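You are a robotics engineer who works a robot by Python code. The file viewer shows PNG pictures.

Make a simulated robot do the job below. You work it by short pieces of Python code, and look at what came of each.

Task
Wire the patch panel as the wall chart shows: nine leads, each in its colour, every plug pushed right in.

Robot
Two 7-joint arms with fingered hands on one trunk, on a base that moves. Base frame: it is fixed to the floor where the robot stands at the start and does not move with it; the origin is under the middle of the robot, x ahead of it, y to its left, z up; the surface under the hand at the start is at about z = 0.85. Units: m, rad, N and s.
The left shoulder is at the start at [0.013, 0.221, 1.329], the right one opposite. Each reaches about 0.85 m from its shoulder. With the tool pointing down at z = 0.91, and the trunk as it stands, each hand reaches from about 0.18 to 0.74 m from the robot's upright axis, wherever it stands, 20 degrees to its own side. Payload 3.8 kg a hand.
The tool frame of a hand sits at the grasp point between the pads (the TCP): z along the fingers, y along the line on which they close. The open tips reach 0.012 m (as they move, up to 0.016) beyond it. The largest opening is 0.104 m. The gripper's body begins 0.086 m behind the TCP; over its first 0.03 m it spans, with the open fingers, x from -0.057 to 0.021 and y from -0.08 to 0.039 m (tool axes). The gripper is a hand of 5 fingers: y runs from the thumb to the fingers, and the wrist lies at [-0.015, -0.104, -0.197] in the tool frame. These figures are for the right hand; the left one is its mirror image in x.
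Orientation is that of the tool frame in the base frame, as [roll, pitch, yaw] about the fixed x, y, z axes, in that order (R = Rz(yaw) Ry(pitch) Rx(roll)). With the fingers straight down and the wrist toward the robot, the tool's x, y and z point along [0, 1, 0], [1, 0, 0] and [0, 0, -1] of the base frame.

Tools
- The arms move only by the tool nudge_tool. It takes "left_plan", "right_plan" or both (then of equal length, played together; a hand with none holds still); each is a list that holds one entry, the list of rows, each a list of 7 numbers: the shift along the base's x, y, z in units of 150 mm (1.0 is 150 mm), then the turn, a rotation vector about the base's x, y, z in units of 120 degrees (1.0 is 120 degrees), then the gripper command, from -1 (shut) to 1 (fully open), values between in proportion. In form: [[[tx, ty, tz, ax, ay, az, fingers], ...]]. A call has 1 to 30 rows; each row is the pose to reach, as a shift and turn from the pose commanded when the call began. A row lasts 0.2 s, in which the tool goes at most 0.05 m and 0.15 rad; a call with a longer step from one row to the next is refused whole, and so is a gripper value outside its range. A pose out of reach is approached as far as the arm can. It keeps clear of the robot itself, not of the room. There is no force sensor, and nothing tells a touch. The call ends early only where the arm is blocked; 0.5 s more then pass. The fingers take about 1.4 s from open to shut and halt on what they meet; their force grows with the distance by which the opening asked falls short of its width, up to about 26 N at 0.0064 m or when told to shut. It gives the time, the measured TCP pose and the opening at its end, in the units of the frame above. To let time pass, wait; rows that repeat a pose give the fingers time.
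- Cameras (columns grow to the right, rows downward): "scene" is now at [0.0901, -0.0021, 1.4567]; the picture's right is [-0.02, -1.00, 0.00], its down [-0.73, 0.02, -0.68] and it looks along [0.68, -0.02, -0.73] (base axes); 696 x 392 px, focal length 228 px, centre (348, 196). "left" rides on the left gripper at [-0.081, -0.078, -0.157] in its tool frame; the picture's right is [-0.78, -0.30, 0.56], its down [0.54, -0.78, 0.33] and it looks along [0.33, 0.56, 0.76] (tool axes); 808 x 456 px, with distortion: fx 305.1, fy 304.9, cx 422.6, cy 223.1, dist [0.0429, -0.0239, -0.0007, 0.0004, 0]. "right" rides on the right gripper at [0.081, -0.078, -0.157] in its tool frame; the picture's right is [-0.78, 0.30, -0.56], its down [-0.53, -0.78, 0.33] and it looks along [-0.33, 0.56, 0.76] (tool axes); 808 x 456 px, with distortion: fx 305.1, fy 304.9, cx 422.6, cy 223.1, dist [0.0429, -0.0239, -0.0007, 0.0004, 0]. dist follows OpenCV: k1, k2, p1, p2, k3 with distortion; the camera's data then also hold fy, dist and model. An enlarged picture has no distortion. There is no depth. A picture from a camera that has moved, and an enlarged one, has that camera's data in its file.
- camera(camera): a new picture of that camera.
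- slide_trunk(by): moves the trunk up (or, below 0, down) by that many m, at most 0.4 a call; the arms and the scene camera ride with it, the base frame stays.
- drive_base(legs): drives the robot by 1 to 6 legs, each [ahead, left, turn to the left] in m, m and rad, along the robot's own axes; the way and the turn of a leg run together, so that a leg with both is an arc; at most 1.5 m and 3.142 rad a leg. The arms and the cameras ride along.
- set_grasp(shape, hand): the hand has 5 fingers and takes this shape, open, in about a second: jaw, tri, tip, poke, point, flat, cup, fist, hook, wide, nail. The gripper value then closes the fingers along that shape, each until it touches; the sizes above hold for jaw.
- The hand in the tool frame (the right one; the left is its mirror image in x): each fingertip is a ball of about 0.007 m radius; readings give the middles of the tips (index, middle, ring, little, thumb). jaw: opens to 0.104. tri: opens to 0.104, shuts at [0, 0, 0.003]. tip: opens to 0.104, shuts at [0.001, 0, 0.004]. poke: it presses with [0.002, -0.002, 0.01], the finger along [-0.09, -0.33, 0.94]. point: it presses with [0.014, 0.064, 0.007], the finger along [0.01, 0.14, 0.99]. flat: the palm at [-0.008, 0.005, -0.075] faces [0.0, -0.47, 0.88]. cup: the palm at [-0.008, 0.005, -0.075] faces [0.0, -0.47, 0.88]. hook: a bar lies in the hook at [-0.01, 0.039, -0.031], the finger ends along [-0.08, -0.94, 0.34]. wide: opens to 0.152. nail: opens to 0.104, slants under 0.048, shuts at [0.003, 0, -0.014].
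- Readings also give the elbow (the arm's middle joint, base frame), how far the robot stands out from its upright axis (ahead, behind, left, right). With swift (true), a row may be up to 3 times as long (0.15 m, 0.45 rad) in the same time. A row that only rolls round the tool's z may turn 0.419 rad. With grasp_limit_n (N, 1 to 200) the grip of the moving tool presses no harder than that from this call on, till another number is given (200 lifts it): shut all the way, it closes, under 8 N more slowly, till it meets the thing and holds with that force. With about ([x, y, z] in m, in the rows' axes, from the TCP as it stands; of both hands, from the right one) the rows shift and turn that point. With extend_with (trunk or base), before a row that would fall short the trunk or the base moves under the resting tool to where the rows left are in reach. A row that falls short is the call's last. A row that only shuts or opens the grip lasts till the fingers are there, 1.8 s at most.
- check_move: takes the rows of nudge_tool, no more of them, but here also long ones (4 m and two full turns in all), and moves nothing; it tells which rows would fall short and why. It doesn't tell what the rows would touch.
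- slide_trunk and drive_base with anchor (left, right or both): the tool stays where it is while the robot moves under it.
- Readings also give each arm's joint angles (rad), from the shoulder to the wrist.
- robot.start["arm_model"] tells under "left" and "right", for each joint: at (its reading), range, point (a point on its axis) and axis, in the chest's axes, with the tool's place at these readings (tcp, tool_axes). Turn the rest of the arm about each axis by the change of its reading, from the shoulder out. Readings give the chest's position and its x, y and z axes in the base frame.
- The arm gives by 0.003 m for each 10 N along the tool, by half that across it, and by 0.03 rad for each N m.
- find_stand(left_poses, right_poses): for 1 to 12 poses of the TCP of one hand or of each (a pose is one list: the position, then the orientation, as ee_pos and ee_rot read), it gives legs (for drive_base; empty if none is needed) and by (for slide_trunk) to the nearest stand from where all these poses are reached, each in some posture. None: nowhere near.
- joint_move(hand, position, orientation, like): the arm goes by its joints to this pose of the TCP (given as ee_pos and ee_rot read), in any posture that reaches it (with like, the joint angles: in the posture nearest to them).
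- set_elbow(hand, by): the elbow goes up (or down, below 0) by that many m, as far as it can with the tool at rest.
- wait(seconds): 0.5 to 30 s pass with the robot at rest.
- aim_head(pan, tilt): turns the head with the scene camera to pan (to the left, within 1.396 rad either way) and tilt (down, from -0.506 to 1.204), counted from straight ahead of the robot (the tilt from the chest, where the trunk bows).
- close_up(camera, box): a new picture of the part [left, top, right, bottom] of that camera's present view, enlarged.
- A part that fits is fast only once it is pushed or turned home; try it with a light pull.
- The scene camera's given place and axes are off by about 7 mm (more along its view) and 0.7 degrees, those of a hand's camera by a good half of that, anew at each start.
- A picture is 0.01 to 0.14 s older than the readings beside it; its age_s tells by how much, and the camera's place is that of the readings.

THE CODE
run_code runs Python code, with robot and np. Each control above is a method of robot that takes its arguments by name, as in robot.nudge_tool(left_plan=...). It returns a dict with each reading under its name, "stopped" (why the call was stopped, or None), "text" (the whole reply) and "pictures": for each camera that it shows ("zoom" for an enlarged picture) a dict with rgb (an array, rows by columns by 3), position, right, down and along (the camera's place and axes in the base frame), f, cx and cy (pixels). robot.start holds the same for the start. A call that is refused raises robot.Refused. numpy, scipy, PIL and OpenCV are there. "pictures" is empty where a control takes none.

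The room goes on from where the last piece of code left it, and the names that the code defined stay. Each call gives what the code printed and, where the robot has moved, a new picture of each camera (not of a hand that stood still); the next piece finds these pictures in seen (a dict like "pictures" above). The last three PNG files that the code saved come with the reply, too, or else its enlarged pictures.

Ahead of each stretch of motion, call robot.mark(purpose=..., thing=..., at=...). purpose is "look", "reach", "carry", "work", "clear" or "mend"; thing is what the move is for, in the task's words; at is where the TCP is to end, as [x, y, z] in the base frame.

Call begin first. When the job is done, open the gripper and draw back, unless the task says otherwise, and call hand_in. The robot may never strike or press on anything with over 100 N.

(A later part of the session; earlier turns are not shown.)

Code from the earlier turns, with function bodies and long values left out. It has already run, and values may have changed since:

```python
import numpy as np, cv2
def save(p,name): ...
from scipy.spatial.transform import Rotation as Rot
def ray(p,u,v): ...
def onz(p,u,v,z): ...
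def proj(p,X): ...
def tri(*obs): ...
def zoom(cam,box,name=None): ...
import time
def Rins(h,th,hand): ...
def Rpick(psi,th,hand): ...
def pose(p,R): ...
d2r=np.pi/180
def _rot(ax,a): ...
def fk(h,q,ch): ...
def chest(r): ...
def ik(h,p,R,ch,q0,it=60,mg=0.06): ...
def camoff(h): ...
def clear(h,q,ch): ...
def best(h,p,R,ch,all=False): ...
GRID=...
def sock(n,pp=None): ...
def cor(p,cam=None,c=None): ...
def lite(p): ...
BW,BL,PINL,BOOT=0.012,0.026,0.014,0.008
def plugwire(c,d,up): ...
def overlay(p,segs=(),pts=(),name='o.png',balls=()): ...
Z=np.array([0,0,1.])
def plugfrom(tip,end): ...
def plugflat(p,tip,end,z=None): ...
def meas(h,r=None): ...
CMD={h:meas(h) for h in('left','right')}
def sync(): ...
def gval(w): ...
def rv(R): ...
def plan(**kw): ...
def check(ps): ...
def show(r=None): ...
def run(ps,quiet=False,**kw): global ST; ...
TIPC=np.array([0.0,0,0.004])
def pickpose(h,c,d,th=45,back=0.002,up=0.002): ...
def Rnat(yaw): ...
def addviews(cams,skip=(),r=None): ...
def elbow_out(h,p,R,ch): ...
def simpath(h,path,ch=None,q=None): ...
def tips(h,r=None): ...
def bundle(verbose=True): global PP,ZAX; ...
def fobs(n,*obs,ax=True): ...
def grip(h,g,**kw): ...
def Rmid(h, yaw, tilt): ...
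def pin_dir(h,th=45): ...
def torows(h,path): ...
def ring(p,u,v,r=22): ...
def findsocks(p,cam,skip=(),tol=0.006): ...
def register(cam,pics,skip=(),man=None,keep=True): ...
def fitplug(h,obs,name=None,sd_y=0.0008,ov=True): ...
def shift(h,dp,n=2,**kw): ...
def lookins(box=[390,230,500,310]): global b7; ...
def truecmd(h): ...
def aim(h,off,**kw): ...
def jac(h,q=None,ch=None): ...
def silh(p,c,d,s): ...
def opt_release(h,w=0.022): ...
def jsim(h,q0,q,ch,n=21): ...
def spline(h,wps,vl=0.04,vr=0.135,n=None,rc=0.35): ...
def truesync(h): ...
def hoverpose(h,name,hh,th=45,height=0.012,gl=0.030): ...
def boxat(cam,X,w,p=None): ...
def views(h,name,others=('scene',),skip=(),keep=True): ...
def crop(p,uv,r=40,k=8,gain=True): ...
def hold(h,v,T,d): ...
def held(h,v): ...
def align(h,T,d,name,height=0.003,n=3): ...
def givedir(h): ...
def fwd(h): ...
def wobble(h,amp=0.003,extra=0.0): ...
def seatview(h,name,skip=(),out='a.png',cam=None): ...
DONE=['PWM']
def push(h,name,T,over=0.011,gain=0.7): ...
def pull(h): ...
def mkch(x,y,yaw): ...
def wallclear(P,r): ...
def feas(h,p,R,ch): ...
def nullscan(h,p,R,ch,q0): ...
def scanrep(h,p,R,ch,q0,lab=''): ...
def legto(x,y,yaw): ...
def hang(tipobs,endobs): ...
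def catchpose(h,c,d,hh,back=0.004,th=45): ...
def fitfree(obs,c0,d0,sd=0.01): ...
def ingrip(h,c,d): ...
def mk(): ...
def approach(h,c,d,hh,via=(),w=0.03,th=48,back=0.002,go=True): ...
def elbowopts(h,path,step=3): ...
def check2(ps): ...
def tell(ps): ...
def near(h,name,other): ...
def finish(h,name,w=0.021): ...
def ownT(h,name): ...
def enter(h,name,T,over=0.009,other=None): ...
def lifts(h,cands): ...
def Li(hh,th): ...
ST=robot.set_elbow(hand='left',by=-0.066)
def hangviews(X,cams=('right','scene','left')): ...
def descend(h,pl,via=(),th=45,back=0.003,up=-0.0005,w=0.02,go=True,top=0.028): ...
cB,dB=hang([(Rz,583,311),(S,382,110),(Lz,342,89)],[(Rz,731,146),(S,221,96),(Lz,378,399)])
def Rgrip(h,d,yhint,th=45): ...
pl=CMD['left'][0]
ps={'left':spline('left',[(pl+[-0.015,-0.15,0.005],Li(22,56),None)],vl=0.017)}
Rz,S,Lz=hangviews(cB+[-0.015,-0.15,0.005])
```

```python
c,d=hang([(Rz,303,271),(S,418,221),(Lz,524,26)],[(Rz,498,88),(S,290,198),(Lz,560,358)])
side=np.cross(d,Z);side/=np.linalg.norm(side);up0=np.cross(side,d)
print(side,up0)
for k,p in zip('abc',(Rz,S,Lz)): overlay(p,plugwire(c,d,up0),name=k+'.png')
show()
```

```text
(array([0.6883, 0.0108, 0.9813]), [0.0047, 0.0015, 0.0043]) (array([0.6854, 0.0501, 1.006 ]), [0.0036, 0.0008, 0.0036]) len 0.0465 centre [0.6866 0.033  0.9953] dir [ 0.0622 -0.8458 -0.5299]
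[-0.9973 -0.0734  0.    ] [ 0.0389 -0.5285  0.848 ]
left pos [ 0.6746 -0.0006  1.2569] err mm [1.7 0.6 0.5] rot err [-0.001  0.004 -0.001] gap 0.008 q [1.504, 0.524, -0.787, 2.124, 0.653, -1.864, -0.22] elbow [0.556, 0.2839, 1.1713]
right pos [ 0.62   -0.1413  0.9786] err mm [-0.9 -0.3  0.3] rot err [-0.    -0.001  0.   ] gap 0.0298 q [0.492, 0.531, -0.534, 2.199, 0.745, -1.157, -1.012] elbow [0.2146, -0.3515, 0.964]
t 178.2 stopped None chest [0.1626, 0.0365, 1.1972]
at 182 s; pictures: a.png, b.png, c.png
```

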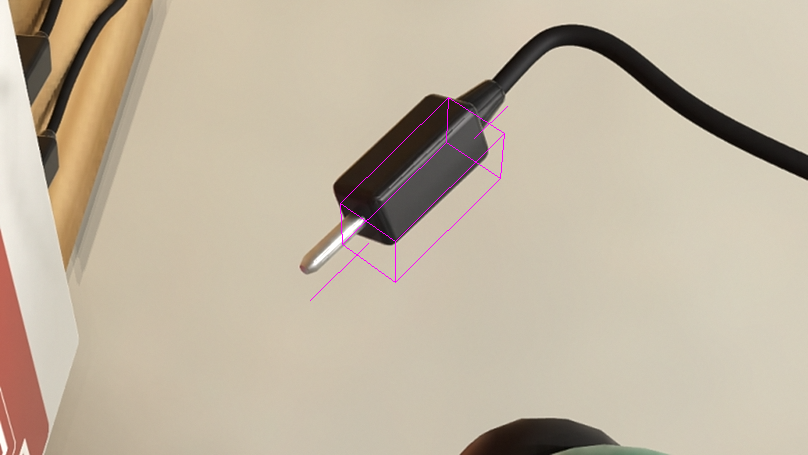

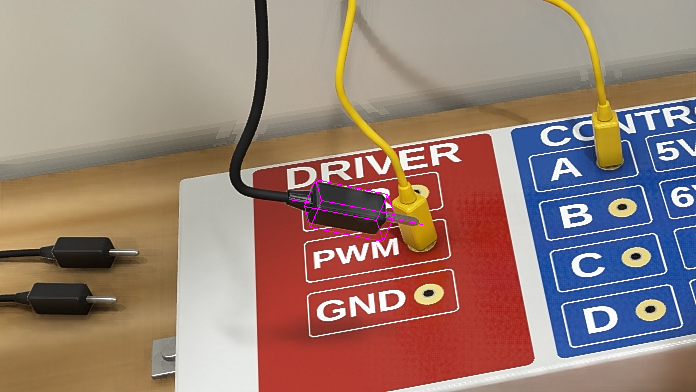

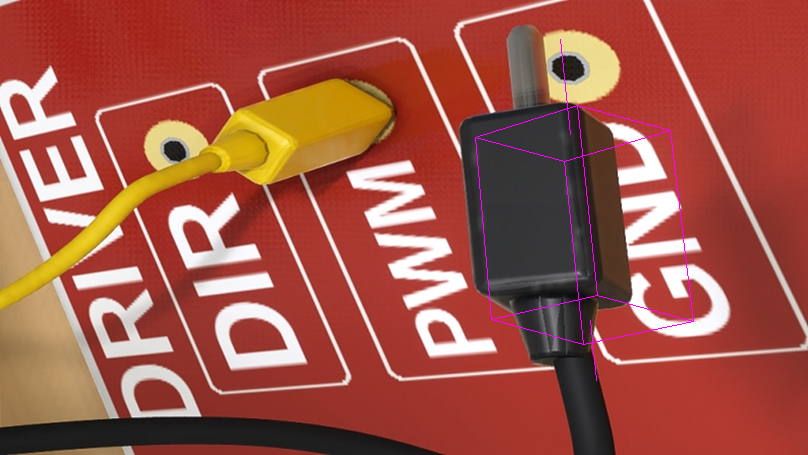

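```python
Rz,S,Lz=hangviews(c)
```

```text
right [[], ['B', 'C', 'D', 'V6', 'E', 'F', 'G1', 'G2', 'G3', 'H']] dx [ 0.7  0.3 -0.4 -0.7  0.5  0.1] rms mm 0.024
scene [['DGND', 'B', 'C', 'D'], ['DGND', 'B', 'C', 'D', 'V6']] dx [-0.   0.1 -0.8  0.4 -0.2  0.4] rms mm 0.02
left [['DGND'], ['B', 'C', 'D', 'V6', 'E', 'F', 'G1', 'G2', 'G3', 'SIG']] dx [-0.5 -0.4 -0.5  1.7 -0.1  0.3] rms mm 0.055
at 182 s; pictures: a.png, b.png, c.png
```

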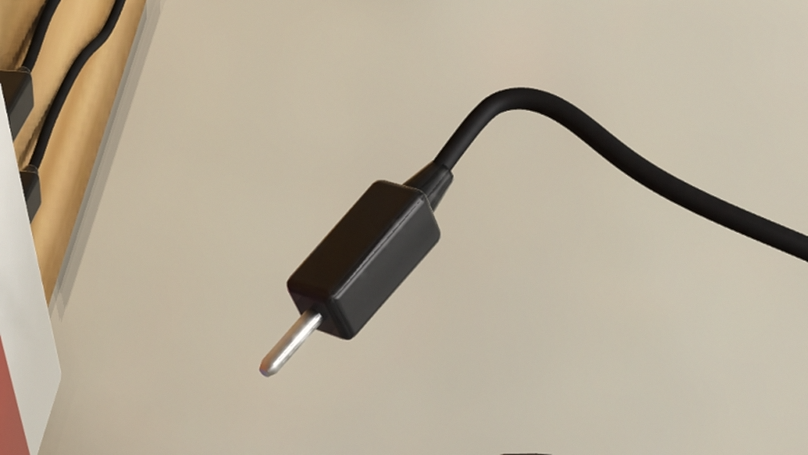

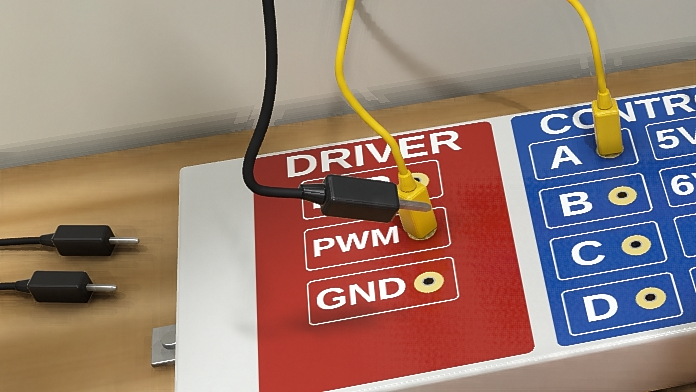

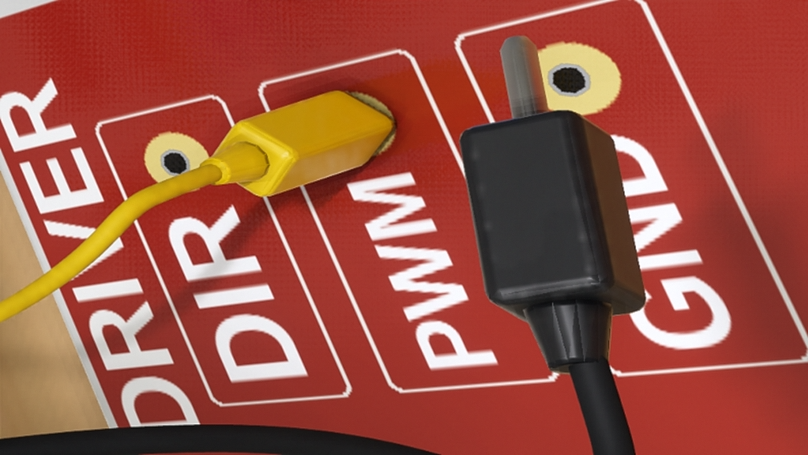

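```python
c,d=hang([(Rz,265,372),(S,431,208),(Lz,517,37)],[(Rz,445,168),(S,303,192),(Lz,580,362)])
side=np.cross(d,Z);side/=np.linalg.norm(side);up0=np.cross(side,d)
up1=Rot.from_rotvec(12*d2r*d).apply(up0);print(up0,up1)
for k,p in zip('abc',(Rz,S,Lz)): overlay(p,plugwire(c,d,up1),name=k+'.png')
```

```text
(array([0.695 , 0.007 , 0.9767]), [0.0001, 0.0001, 0.0001]) (array([0.6898, 0.0479, 0.9998]), [0.0004, 0.0002, 0.0004]) len 0.0473 centre [0.6921 0.03   0.9897] dir [ 0.1085 -0.8658 -0.4885]
[ 0.0607 -0.4848  0.8725] [-0.1469 -0.5     0.8535]
at 182 s; pictures: a.png, b.png, c.png
```

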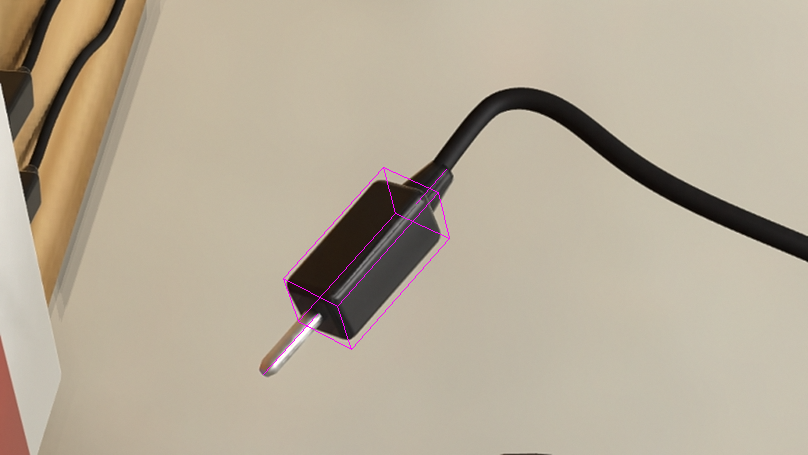

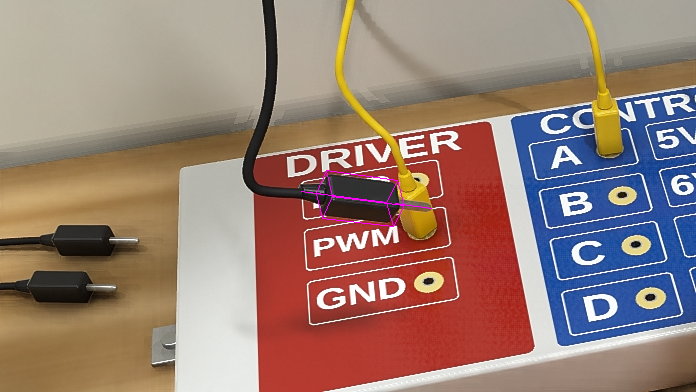

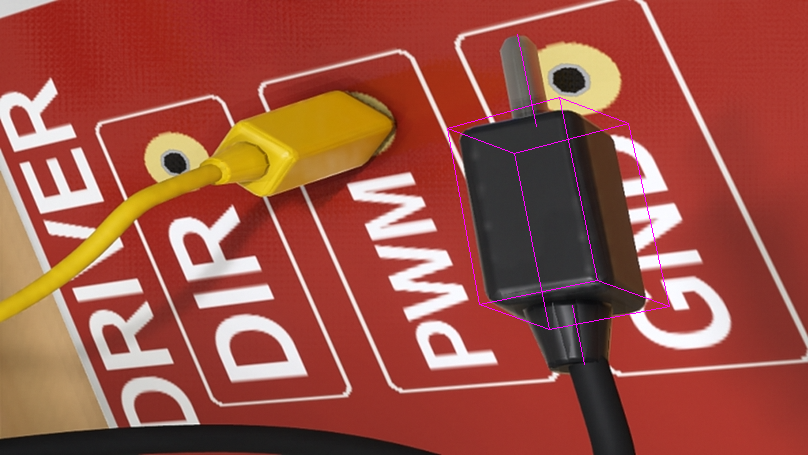

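```python
truesync('right')
for k in (0,1,2,3):
    yh=Rot.from_rotvec(90*k*d2r*d).apply(up1)
    R=Rgrip('right',d,yh);pc=c-0.002*d-R@TIPC
    hv=R[:,2]-(R[:,2]@d)*d;hv/=np.linalg.norm(hv)
    g=gval(0.03)
    path=[(p,R_,g) for p,R_,_ in spline('right',[(pc-0.06*hv,R,g)])]+[(pc-f*hv,R,g) for f in(0.04,0.02,0.007,0)]
    print(k,'y',R[:,1].round(2),'z',R[:,2].round(2),'wrist',(pc+R@[-0.015,-0.104,-0.197]).round(3),'cam',(pc+R@[0.081,-0.078,-0.157]).round(3),'turn',np.degrees(np.linalg.norm(rv(R@CMD['right'][1].T))).round(0))
    if k in(2,3,1):
        try: tell({'right':path})
        except Exception as e: print(e)
pl,Rl=meas('left');print('left wrist',pl+Rl@[0.015,-0.104,-0.197],'left cam',pl+Rl@[-0.081,-0.078,-0.157])
```

```text
0 y [-0.15 -0.5   0.85] z [-0.62 -0.63 -0.47] wrist [0.82  0.219 1.   ] cam [0.865 0.123 0.983] turn 171.0
1 y [-0.98 -0.02 -0.18] z [ 0.18 -0.26 -0.95] wrist [0.758 0.1   1.196] cam [ 0.737 -0.003  1.178] turn 113.0
right hand would fall short: row 11, 12, 13, 14, 15, 16, 17, 18, 19, 20 (row 11: the arm would meet the other arm; short by 0.01 m and 0.122 rad; no clear posture reaches the last pose from here; it does with the base 0.2 m ahead and 0.0 to the left; with extend_with the robot looks for a place from which the rows are in reach)
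right 20 rows | sim err 0.068 clear 0.077 at 0 [ 0.2296 -0.352   0.9702] end q [ 1.7  -0.34 -1.59  0.68  1.75 -1.95 -2.32] elbow [ 0.4261 -0.1439  1.2031]
2 y [ 0.15  0.5  -0.85] z [ 0.77 -0.6  -0.22] wrist [0.531 0.109 1.13 ] cam [0.506 0.038 1.054] turn 61.0
every row is in reach
right 13 rows | sim err 0.000 clear 0.062 at 3 [ 0.3018 -0.3005  0.9802] end q [ 1.1  -0.19 -1.28  1.49  0.14 -1.68 -1.17] elbow [ 0.3916 -0.1783  1.05  ]
3 y [0.98 0.02 0.18] z [-0.03 -0.97  0.26] wrist [0.592 0.228 0.934] cam [0.634 0.165 0.858] turn 96.0
right hand would fall short: row 11, 12, 13, 14, 15, 16, 17, 18 (row 11: the arm can't take that pose from this posture; short by 0.017 m and 0.122 rad; no clear posture reaches the last pose from here; it does with the base 0.0 m ahead and 0.1 to the left and the trunk moved by -0.15; it does with the tool turned by [0.297, 0.105, 0.419] rad about the base axes; with extend_with the robot looks f
right 18 rows | sim err 0.144 clear -0.079 at 12 [ 0.3627 -0.1254  1.0179] end q [ 1.05 -0.34 -1.81  0.86 -0.72 -1.95 -0.05] elbow [ 0.3766 -0.1295  1.0359]
left wrist [0.4926 0.038  1.3803] left cam [0.4828 0.0061 1.2784]
at 182 s; pictures: scene
```

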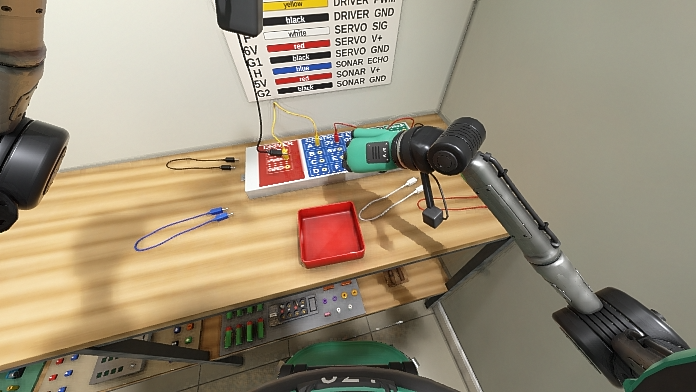

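```python
p=zoom('scene',[116,0,580,261],'a.png'); save(robot.camera(camera='left')['pictures']['left'],'b.png'); save(robot.camera(camera='scene')['pictures']['scene'],'c.png')
```

```text
at 182 s; pictures: a.png, b.png, c.png
```

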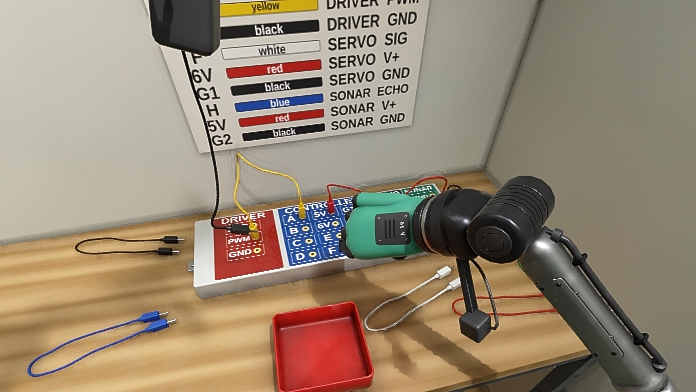

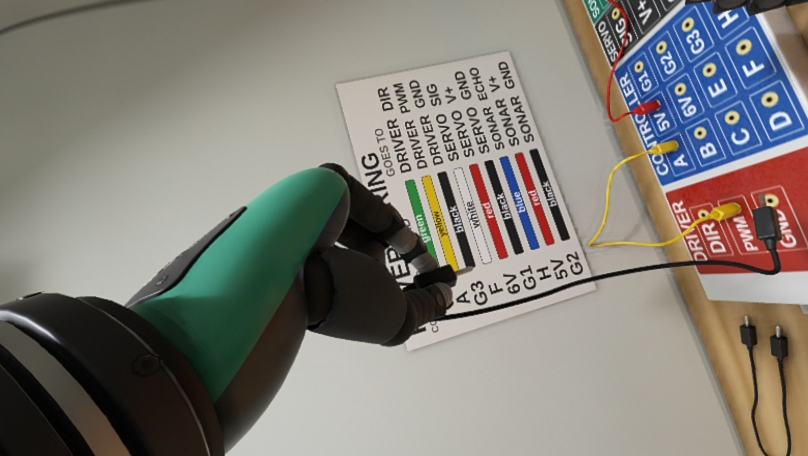

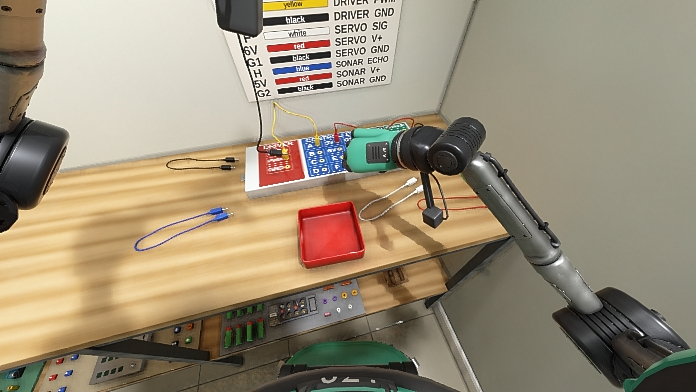

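```python
def catchgo(h,c,d,yh,via=(),w=0.03,back=0.002,go=True,th=45):
    truesync(h);R=Rgrip(h,d,yh,th);pc=c-back*d-R@TIPC
    hv=R[:,2]-(R[:,2]@d)*d;hv/=np.linalg.norm(hv);g=gval(w)
    path=[(p,R_,g) for p,R_,_ in spline(h,list(via)+[(pc-0.06*hv,R,g)])]+[(pc-f*hv,R,g) for f in(0.04,0.02,0.007,0)]
    if tell({h:path}) and go:
        robot.mark(purpose='reach',thing=THING,at=list(map(float,pc)))
        run({h:path});v=cor(zoom(h,[360,230,495,330] if h=='left' else [350,230,485,330]),h)
        overlay(v,plugwire(c,d,R[:,1]),balls=[(t,.007) for t in tips(h)],name='a.png');return v
THING='second plug of the black lead'
v=catchgo('right',c,d,-up1)
vs=cor(zoom('scene',boxat('scene',c,116)),'scene');overlay(vs,plugwire(c,d,up1),balls=[(t,.007) for t in tips('right')],name='b.png')
vl=cor(zoom('left',boxat('left',c,135)),'left');overlay(vl,plugwire(c,d,up1),balls=[(t,.007) for t in tips('right')],name='c.png')
ingrip('right',c,d)
```

```text
every row is in reach
right 13 rows | sim err 0.000 clear 0.062 at 3 [ 0.3018 -0.3005  0.9802] end q [ 1.1  -0.19 -1.28  1.49  0.14 -1.68 -1.17] elbow [ 0.3916 -0.1783  1.05  ]
left pos [ 0.675  -0.0004  1.2568] err mm [2.1 0.8 0.4] rot err [-0.001  0.004 -0.001] gap 0.0066 q [1.499, 0.527, -0.789, 2.126, 0.651, -1.859, -0.218] elbow [0.5553, 0.2861, 1.1713]
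right pos [0.6894 0.0327 0.9915] err mm [ 0.6 -1.5 -0. ] rot err [ 0.003 -0.005  0.005] gap 0.0299 q [1.302, -0.131, -1.452, 1.504, 0.38, -1.634, -0.981] elbow [0.4122, -0.1986, 1.0951]
t 184.7 stopped None chest [0.1629, 0.0384, 1.1973]
plug centre from pinch: ahead -0.4, to index 1.7, below 1.4 mm
at 185 s; pictures: scene, right, a.png, b.png, c.png
```

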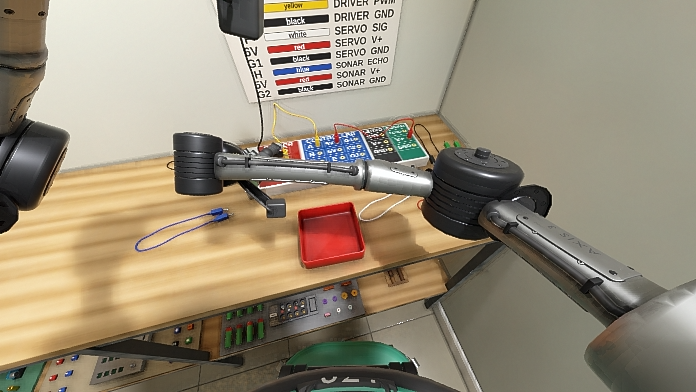

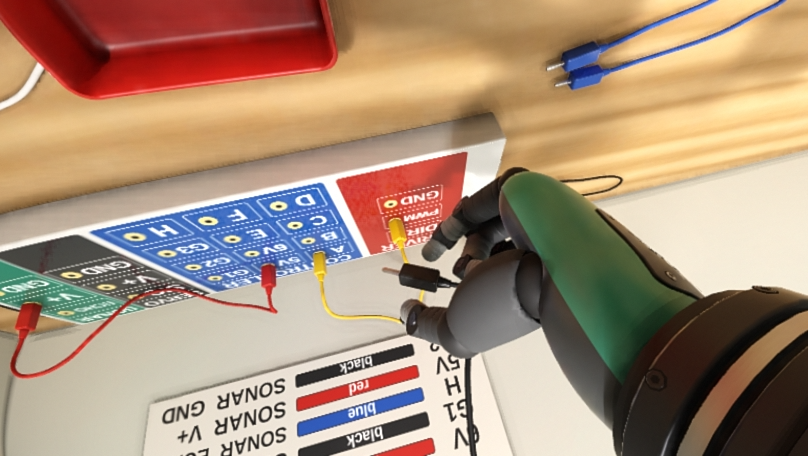

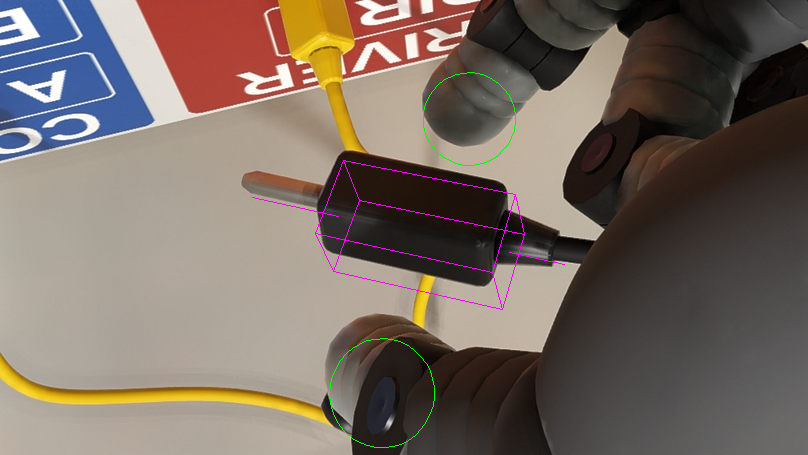

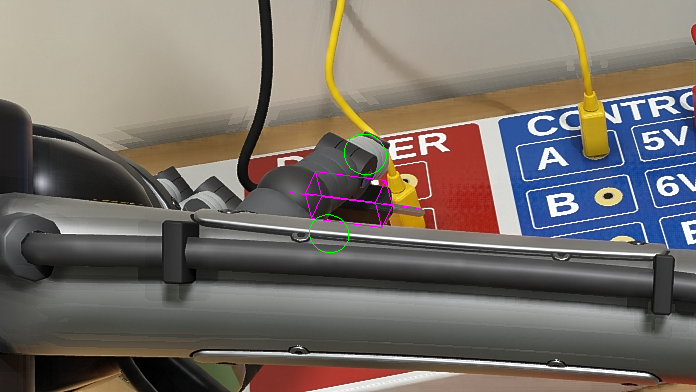

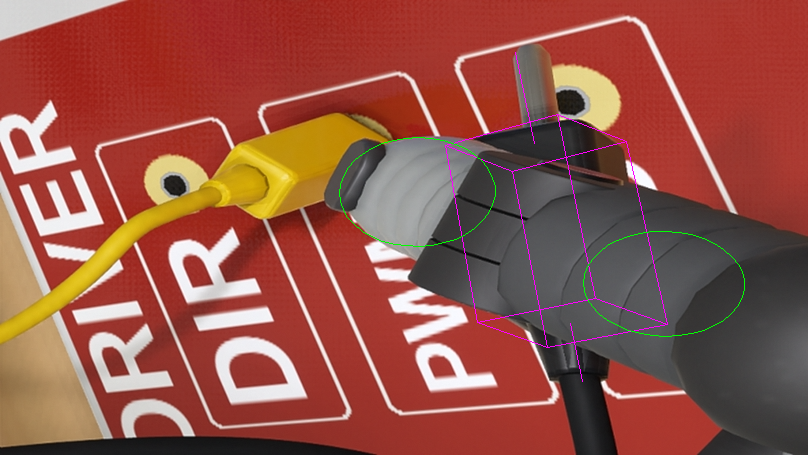

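```python
grip('right',-1,grasp_limit_n=14)
v=cor(zoom('right',[350,230,485,330]),'right');overlay(v,balls=[(t,.007) for t in tips('right')],name='a.png')
v2=cor(zoom('left',[360,230,495,330]),'left');overlay(v2,balls=[(t,.007) for t in tips('left')],name='b.png')
print(ST['right_fingertips'],ST['left_fingertips'])
```

```text
left pos [ 0.675  -0.0005  1.2567] err mm [2.1 0.7 0.3] rot err [-0.001  0.004 -0.001] gap 0.0066 q [1.499, 0.527, -0.789, 2.126, 0.651, -1.859, -0.218] elbow [0.5553, 0.2861, 1.1713]
right pos [0.6884 0.0327 0.9911] err mm [-0.4 -1.5 -0.4] rot err [ 0.003 -0.004  0.006] gap 0.0096 q [1.3, -0.131, -1.452, 1.506, 0.38, -1.634, -0.981] elbow [0.4129, -0.2014, 1.099]
t 186.7 stopped None chest [0.1629, 0.0383, 1.1972]
[[0.0022, 0.0096, 0.0041], [-0.008, -0.0027, -0.0528], [-0.0247, -0.0071, -0.0601], [-0.0354, -0.0074, -0.0655], [0.0001, -0.0116, 0.0017]] [[-0.0013, 0.0095, 0.0041], [0.0085, -0.0025, -0.0584], [0.025, -0.0051, -0.066], [0.0369, -0.0061, -0.0706], [-0.003, -0.0119, 0.0025]]
at 187 s; pictures: scene, right, a.png, b.png
```

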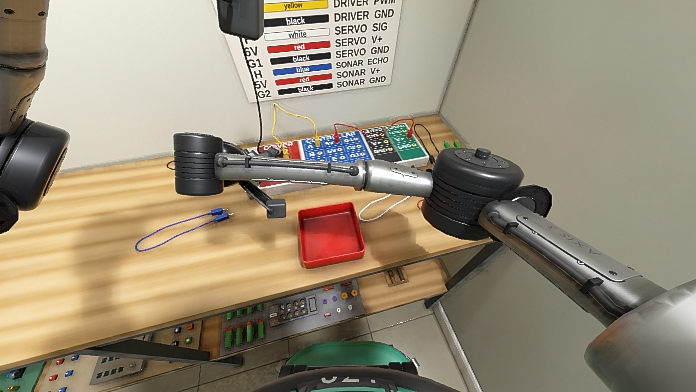

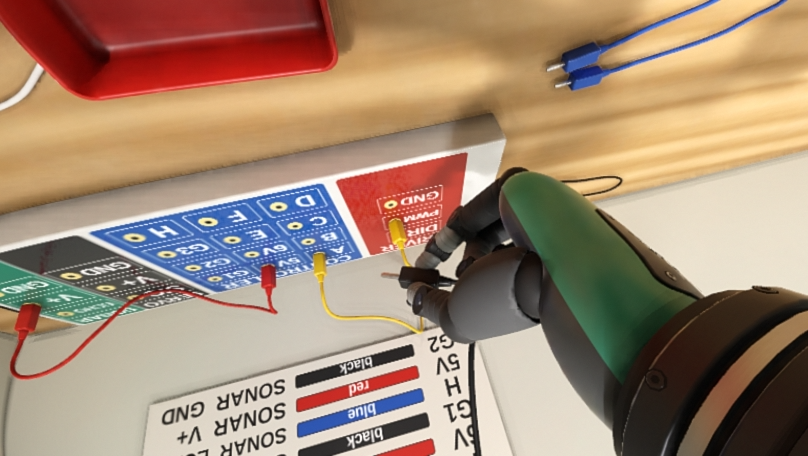

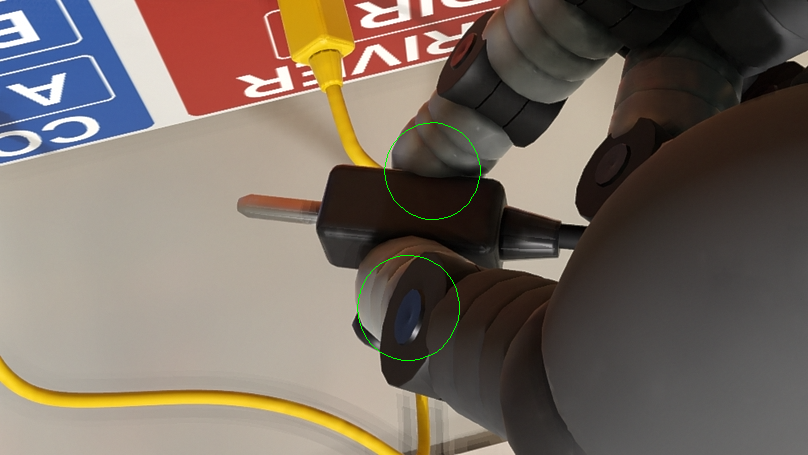

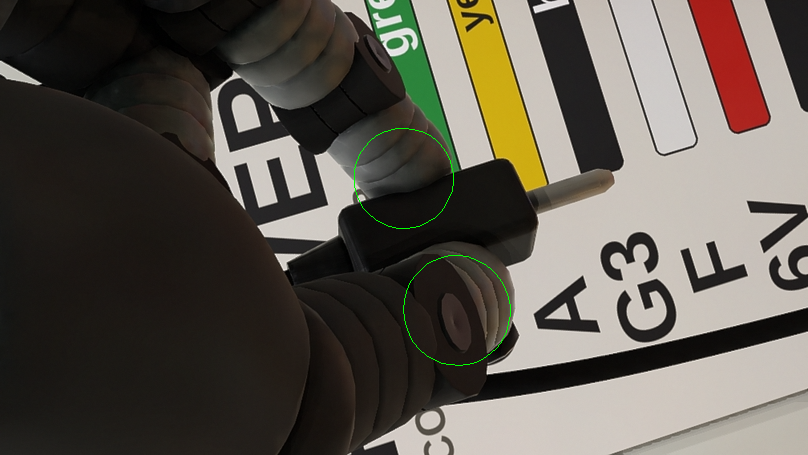

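```python
truesync('right');truesync('left')
ph,Rh=hoverpose('right','SGND',-20)
Rm=Rot.from_rotvec(0.6*rv(Rh@CMD['right'][1].T)).as_matrix()@CMD['right'][1]
wr=[([0.69,-0.14,1.0],Rm,None),(ph+[-0.005,0.01,0.045],Rh,None),(ph,Rh,None)]
wl=[([0.68,-0.05,1.19],Li(18,52),None),([0.71,-0.10,1.06],Li(5,46),None),([0.735,-0.125,1.0],Li(0,45),None)]
ps=plan(right=wr,left=wl,vl=0.035);tell(ps)
print([round(float(np.linalg.norm(a[0]-b[0])),3) for a,b in zip(ps['left'],ps['right'])])
```

```text
every row is in reach
right 12 rows | sim err 0.000 clear 0.024 at 9 [ 0.2645 -0.407   1.0515] end q [ 0.87  0.7  -0.8   1.59  1.18 -0.79 -1.26] elbow [ 0.2589 -0.4028  1.0406]
left 12 rows | sim err 0.000 clear 0.120 at 3 [0.5496 0.2753 1.13  ] end q [ 1.08  0.5  -1.02  1.81  0.58 -1.07 -0.41] elbow [0.5218 0.2842 1.0583]
[0.255, 0.23, 0.207, 0.184, 0.163, 0.15, 0.144, 0.146, 0.152, 0.161, 0.165, 0.165]
at 187 s; pictures: scene
```

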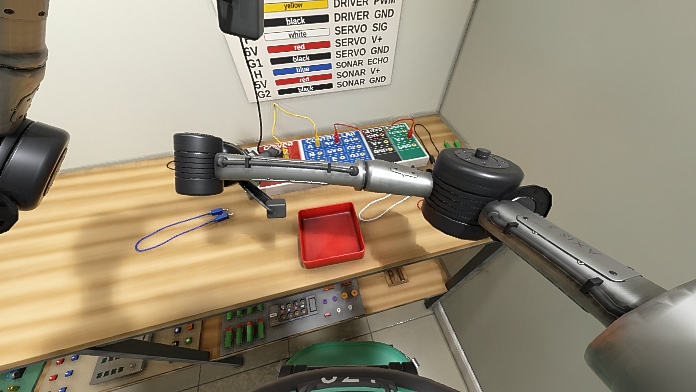

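```python
elbowopts('right',ps['right'],step=2)
for hh in (-10,-20,-30,-35):
    ph,Rh=hoverpose('right','SGND',hh)
    Rm=Rot.from_rotvec(0.6*rv(Rh@CMD['right'][1].T)).as_matrix()@CMD['right'][1]
    wr=[([0.69,-0.14,1.0],Rm,None),(ph+[-0.005,0.01,0.045],Rh,None),(ph,Rh,None)]
    print(hh);tell(plan(right=wr,left=wl,vl=0.035))
```

```text
by -0.105 [ 0.77 -0.31 -1.02] 0.049 -> [ 0.2911 -0.233   0.9493] 0.029 0.0
by -0.089 [ 0.89 -0.25 -1.11] 0.072 -> [ 0.2789 -0.2734  0.9532] 0.04 0.0
by -0.069 [ 1.  -0.2 -1.2] 0.092 -> [ 0.2686 -0.3155  0.967 ] 0.062 0.0
by -0.045 [ 1.12 -0.16 -1.3 ] 0.108 -> [ 0.2616 -0.3558  0.991 ] 0.072 0.0
by -0.018 [ 1.24 -0.14 -1.4 ] 0.121 -> [ 0.2588 -0.3895  1.0231] 0.038 0.0
by 0.012 [ 1.36 -0.12 -1.5 ] 0.13 -> [ 0.2599 -0.4136  1.058 ] 0.014 0.0
by 0.044 [ 1.49 -0.12 -1.61] 0.135 -> [ 0.2635 -0.4284  1.0914] -0.001 0.0
by 0.078 [ 1.62 -0.13 -1.71] 0.135 -> [ 0.2688 -0.4365  1.1223] -0.009 0.0
by 0.111 [ 1.75 -0.16 -1.82] 0.131 -> [ 0.2753 -0.4396  1.1516] -0.011 0.0
-10
every row is in reach
right 12 rows | sim err 0.000 clear 0.025 at 9 [ 0.2679 -0.4068  1.0544] end q [ 0.89  0.68 -0.76  1.49  1.44 -0.87 -1.6 ] elbow [ 0.265  -0.4004  1.0421]
left 12 rows | sim err 0.000 clear 0.120 at 3 [0.5496 0.2753 1.13  ] end q [ 1.08  0.5  -1.02  1.81  0.58 -1.07 -0.41] elbow [0.5218 0.2842 1.0583]
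-20
every row is in reach
right 12 rows | sim err 0.000 clear 0.024 at 9 [ 0.2645 -0.407   1.0515] end q [ 0.87  0.7  -0.8   1.59  1.18 -0.79 -1.26] elbow [ 0.2589 -0.4028  1.0406]
left 12 rows | sim err 0.000 clear 0.120 at 3 [0.5496 0.2753 1.13  ] end q [ 1.08  0.5  -1.02  1.81  0.58 -1.07 -0.41] elbow [0.5218 0.2842 1.0583]
-30
every row is in reach
right 12 rows | sim err 0.000 clear 0.030 at 9 [ 0.2674 -0.402   1.0465] end q [ 0.86  0.69 -0.82  1.66  0.88 -0.79 -0.9 ] elbow [ 0.2596 -0.3994  1.0364]
left 12 rows | sim err 0.000 clear 0.120 at 3 [0.5496 0.2753 1.13  ] end q [ 1.08  0.5  -1.02  1.81  0.58 -1.07 -0.41] elbow [0.5218 0.2842 1.0583]
-35
every row is in reach
right 12 rows | sim err 0.000 clear 0.034 at 10 [ 0.2644 -0.3973  1.0374] end q [ 0.86  0.67 -0.83  1.68  0.74 -0.82 -0.74] elbow [ 0.2622 -0.3956  1.0333]
left 12 rows | sim err 0.000 clear 0.120 at 3 [0.5496 0.2753 1.13  ] end q [ 1.08  0.5  -1.02  1.81  0.58 -1.07 -0.41] elbow [0.5218 0.2842 1.0583]
at 187 s; pictures: scene
```

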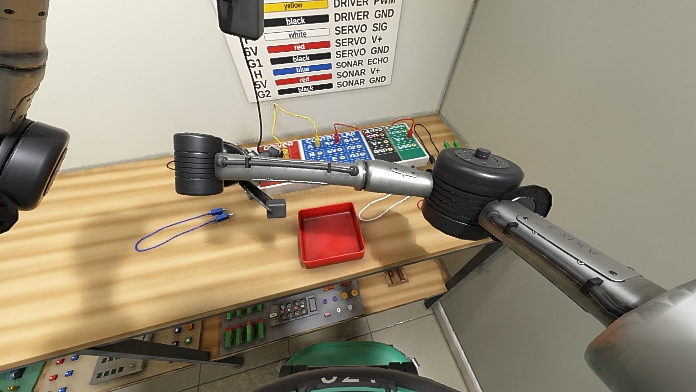

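```python
ph,Rh=hoverpose('right','SGND',-15)
robot.mark(purpose='carry',thing='black lead to SERVO GND',at=list(map(float,ph)))
ST=robot.set_elbow(hand='right',by=-0.06);truesync('right');truesync('left')
Rm=Rot.from_rotvec(0.6*rv(Rh@CMD['right'][1].T)).as_matrix()@CMD['right'][1]
wr=[([0.69,-0.14,1.0],Rm,None),(ph+[-0.005,0.01,0.045],Rh,None),(ph,Rh,None)]
ps=plan(right=wr,left=wl,vl=0.033)
if tell(ps):
    run(ps)
    vo,v2=views('right','SGND',others=('left',),skip=DONE)
```

```text
every row is in reach
right 12 rows | sim err 0.000 clear 0.066 at 5 [ 0.3071 -0.3036  0.987 ] end q [ 0.66  0.38 -0.31  1.54  1.02 -1.13 -1.59] elbow [ 0.2704 -0.3296  0.9767]
left 12 rows | sim err 0.000 clear 0.120 at 3 [0.5495 0.2751 1.13  ] end q [ 1.08  0.5  -1.02  1.81  0.58 -1.07 -0.41] elbow [0.5217 0.2841 1.0583]
left pos [ 0.7346 -0.1231  0.999 ] err mm [-0.4  1.9 -1. ] rot err [0.005 0.001 0.003] gap 0.008 q [1.08, 0.51, -1.026, 1.817, 0.579, -1.075, -0.405] elbow [0.5226, 0.2864, 1.0579]
right pos [ 0.7362 -0.2744  0.9322] err mm [2.2 0.9 1.5] rot err [ 0.001 -0.006 -0.003] gap 0.0085 q [0.721, 0.513, -0.48, 1.541, 1.138, -1.0, -1.517] elbow [0.2651, -0.3603, 0.9978]
t 190.9 stopped None chest [0.1636, 0.0377, 1.1972]
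right [['SGND'], ['D', 'V6', 'E', 'F', 'G1', 'G2', 'G3', 'H'], ['SGND', 'NGND']] dx [ 0.7  0.2  0.6 -0.2  0.   0.1] rms mm 0.048
left [['SV', 'SGND'], ['B', 'C', 'D', 'V6', 'E', 'F', 'G1', 'G2', 'G3', 'H']] dx [-0.8 -0.8  1.7  0.1  1.4 -0.6] rms mm 0.026
at 191 s; pictures: scene, right, left, a.png, b.png
```

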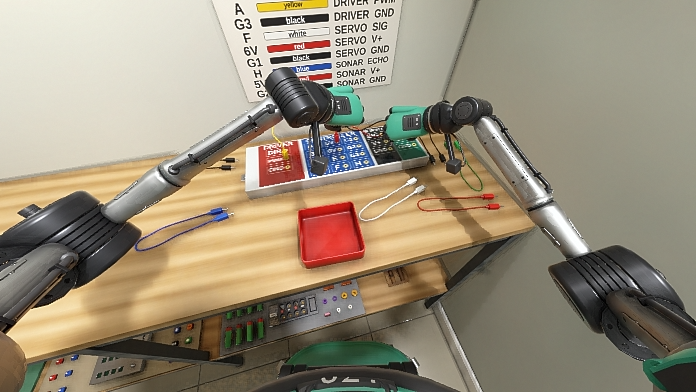

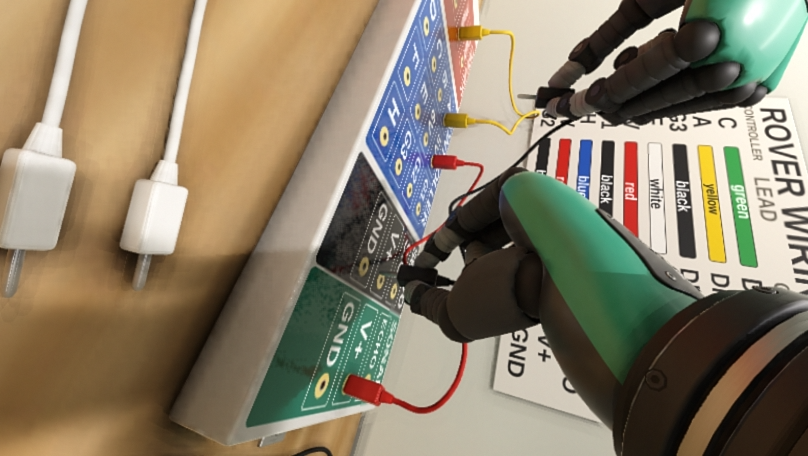

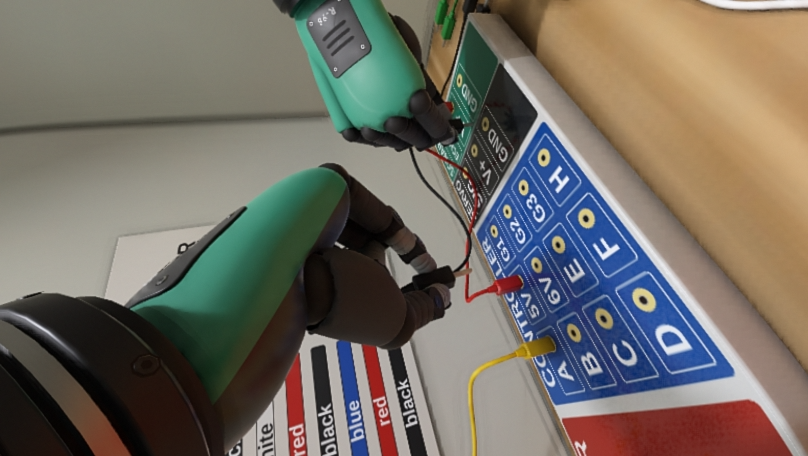

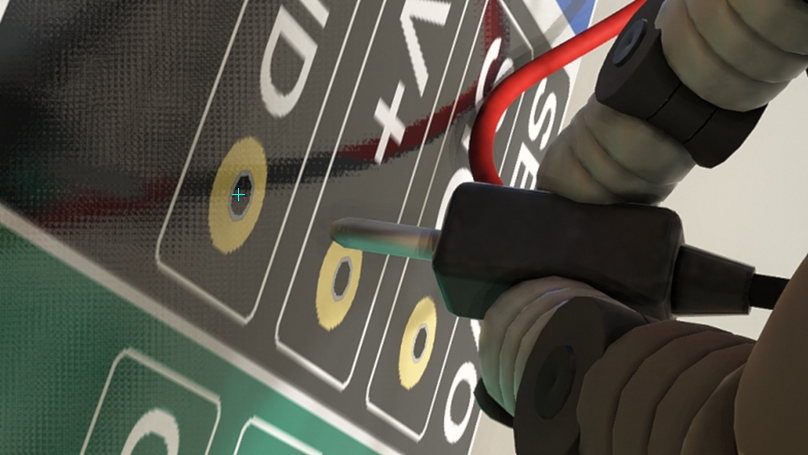

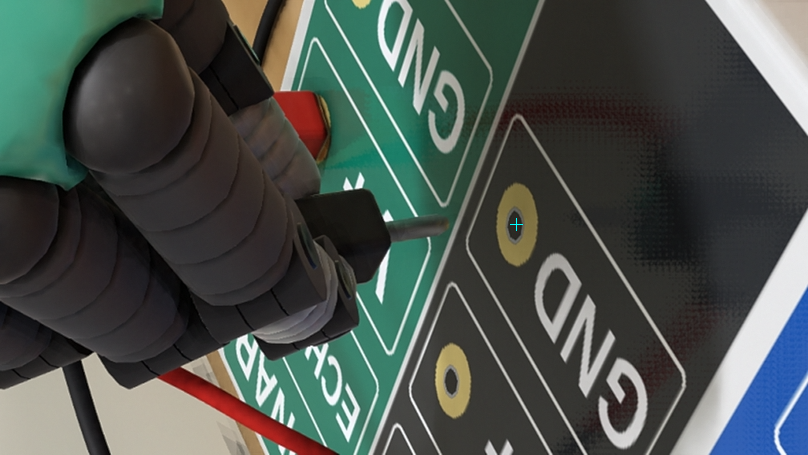

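```python
T,d=fitplug('right',[(vo,0,(331,231)),(vo,.048,(752,290)),(vo,None,(437,245)),(v2,0,(449,224)),(v2,None,(390,231))],name='SGND',ov=True)
hold('right',vo,T,d)
```

```text
tip [ 0.7371 -0.2777  0.8981] dir [-0.0115 -0.0623 -0.998 ] tilt deg 3.6 | tool tip [ 0.0231 -0.0031  0.0252] dir [ 0.7059 -0.0656  0.7053] grip from tip 0.0307 off 0.0002 -0.0011 res [-0.1 -0.5 -0.6  0.  -0.1 -0.5  0.1 -0.1 -1.6  0.2 -0.3 -0. ]
offset mm [ 0.33 -1.75 12.23]
at 191 s; pictures: a.png, b.png
```

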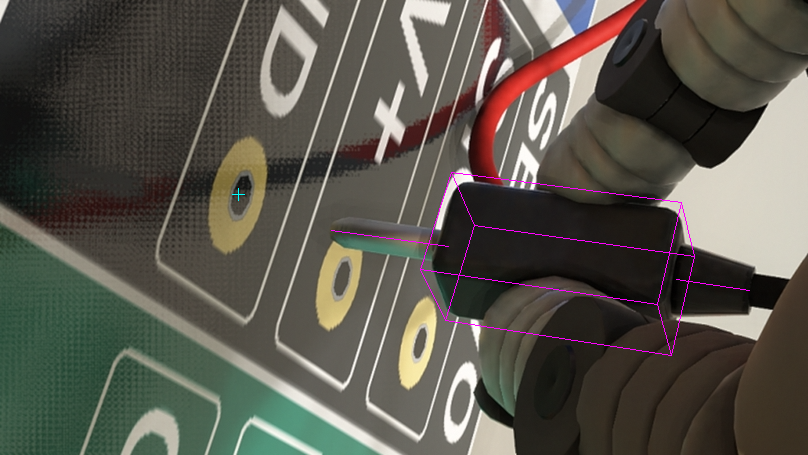

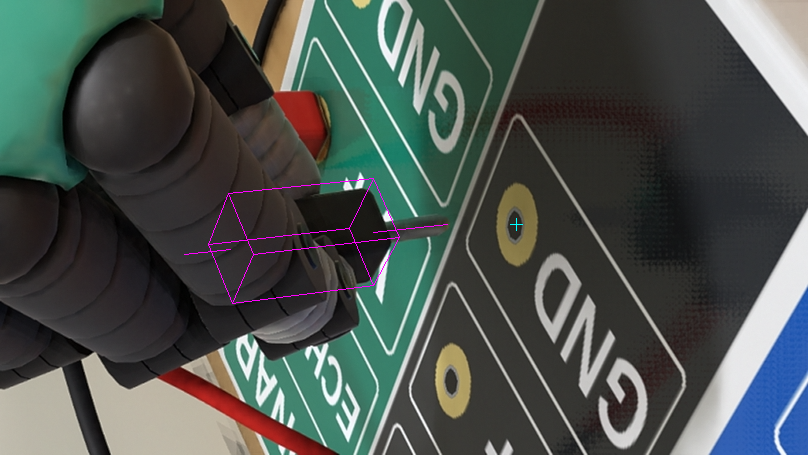

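```python
robot.mark(purpose='work',thing='black plug into SERVO GND',at=list(map(float,CMD['right'][0]-0.026*Z)))
align('right',T,d,'SGND')
T,d,vo,v2=near('right','SGND','left')
```

```text
lag [-0.002  -0.0008 -0.0016]
left pos [ 0.7345 -0.1231  0.999 ] err mm [-0.5  1.9 -1. ] rot err [0.005 0.001 0.003] gap 0.008 q [1.079, 0.51, -1.025, 1.819, 0.579, -1.075, -0.403] elbow [0.5226, 0.2864, 1.0579]
right pos [ 0.7359 -0.2753  0.923 ] err mm [ 0.4 -0.5 -0.1] rot err [ 0.004  0.    -0.004] gap 0.0085 q [0.696, 0.504, -0.454, 1.511, 1.201, -0.976, -1.557] elbow [0.2614, -0.3571, 0.9948]
t 191.9 stopped None chest [0.1637, 0.0375, 1.1971]
right [['SIG', 'SV'], ['C', 'E', 'F', 'G2', 'G3', 'H'], ['NGND']] dx [-1.4  0.6  0.8 -0.2  0.5 -0.7] rms mm 0.072
left [['SV'], ['B', 'C', 'D', 'V6', 'E', 'F', 'G1', 'G2', 'G3', 'H']] dx [-0.7 -1.1  1.8 -0.   1.1 -0.5] rms mm 0.025
offset [1.06 0.35 4.9 ] dir [-0.0057  0.0011 -1.    ]
at 192 s; pictures: scene, right, a.png, b.png
```

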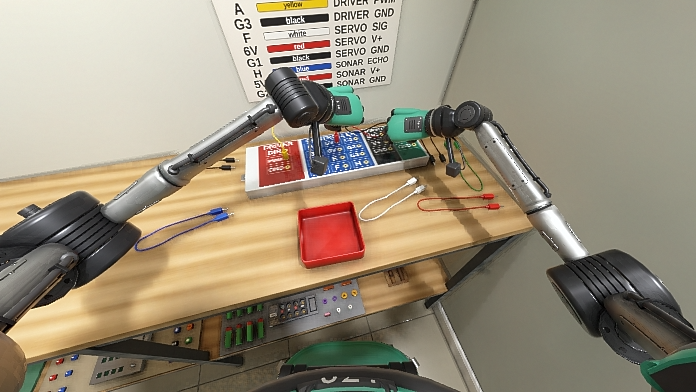

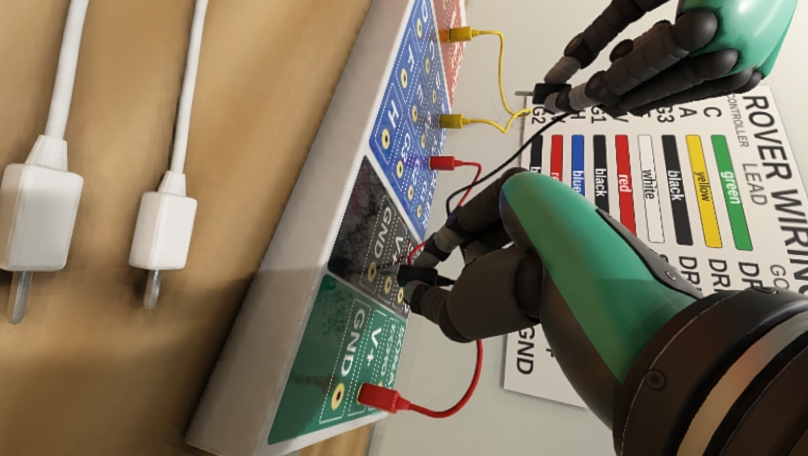

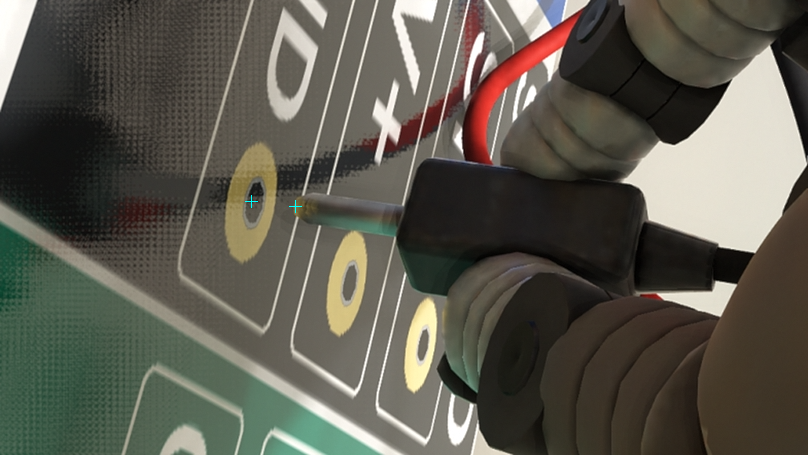

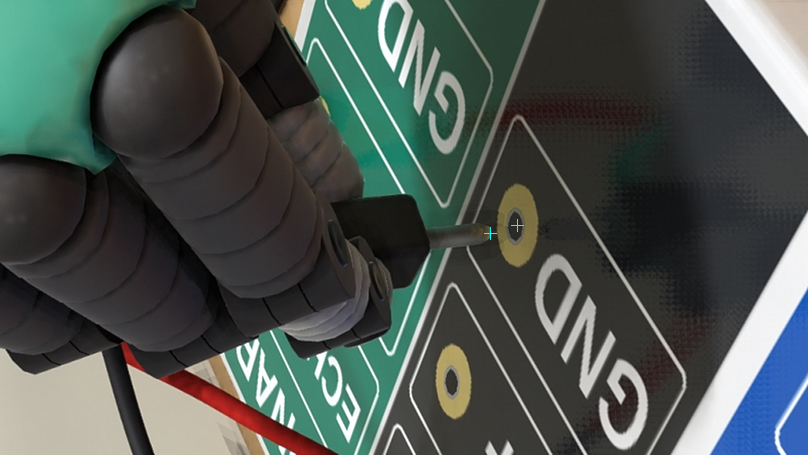

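```python
v=enter('right','SGND',T,other='left')
```

```text
give [0.1708 0.0195 1.    ]
left pos [ 0.7336 -0.1242  0.9999] err mm [-1.4  0.8 -0.1] rot err [0.005 0.    0.004] gap 0.008 q [1.079, 0.51, -1.025, 1.817, 0.579, -1.073, -0.403] elbow [0.5226, 0.2864, 1.0579]
right pos [ 0.7336 -0.276   0.9014] err mm [1.  1.3 8.3] rot err [ 0.004 -0.012 -0.004] gap 0.0084 q [0.656, 0.499, -0.452, 1.489, 1.218, -0.929, -1.618] elbow [0.2541, -0.3567, 0.9841]
t 193.8 stopped None chest [0.1627, 0.0397, 1.1978]
right [[], ['H'], []] dx [ 0.6  0.   0.  -0.   0.5  0.1] rms mm 0.004
virtual tip [ -2.4  -1.  -16.3] lag [-1.1 -1.6 -7.8]
left [['SV']] dx [ 0.5 -0.4 -0.2  0.6  0.7  0.1] rms mm 0.004
[0.0018, 0.0119, 0.0045] [0.0, -0.0105, 0.0026]
at 194 s; pictures: scene, right, a.png, b.png
```

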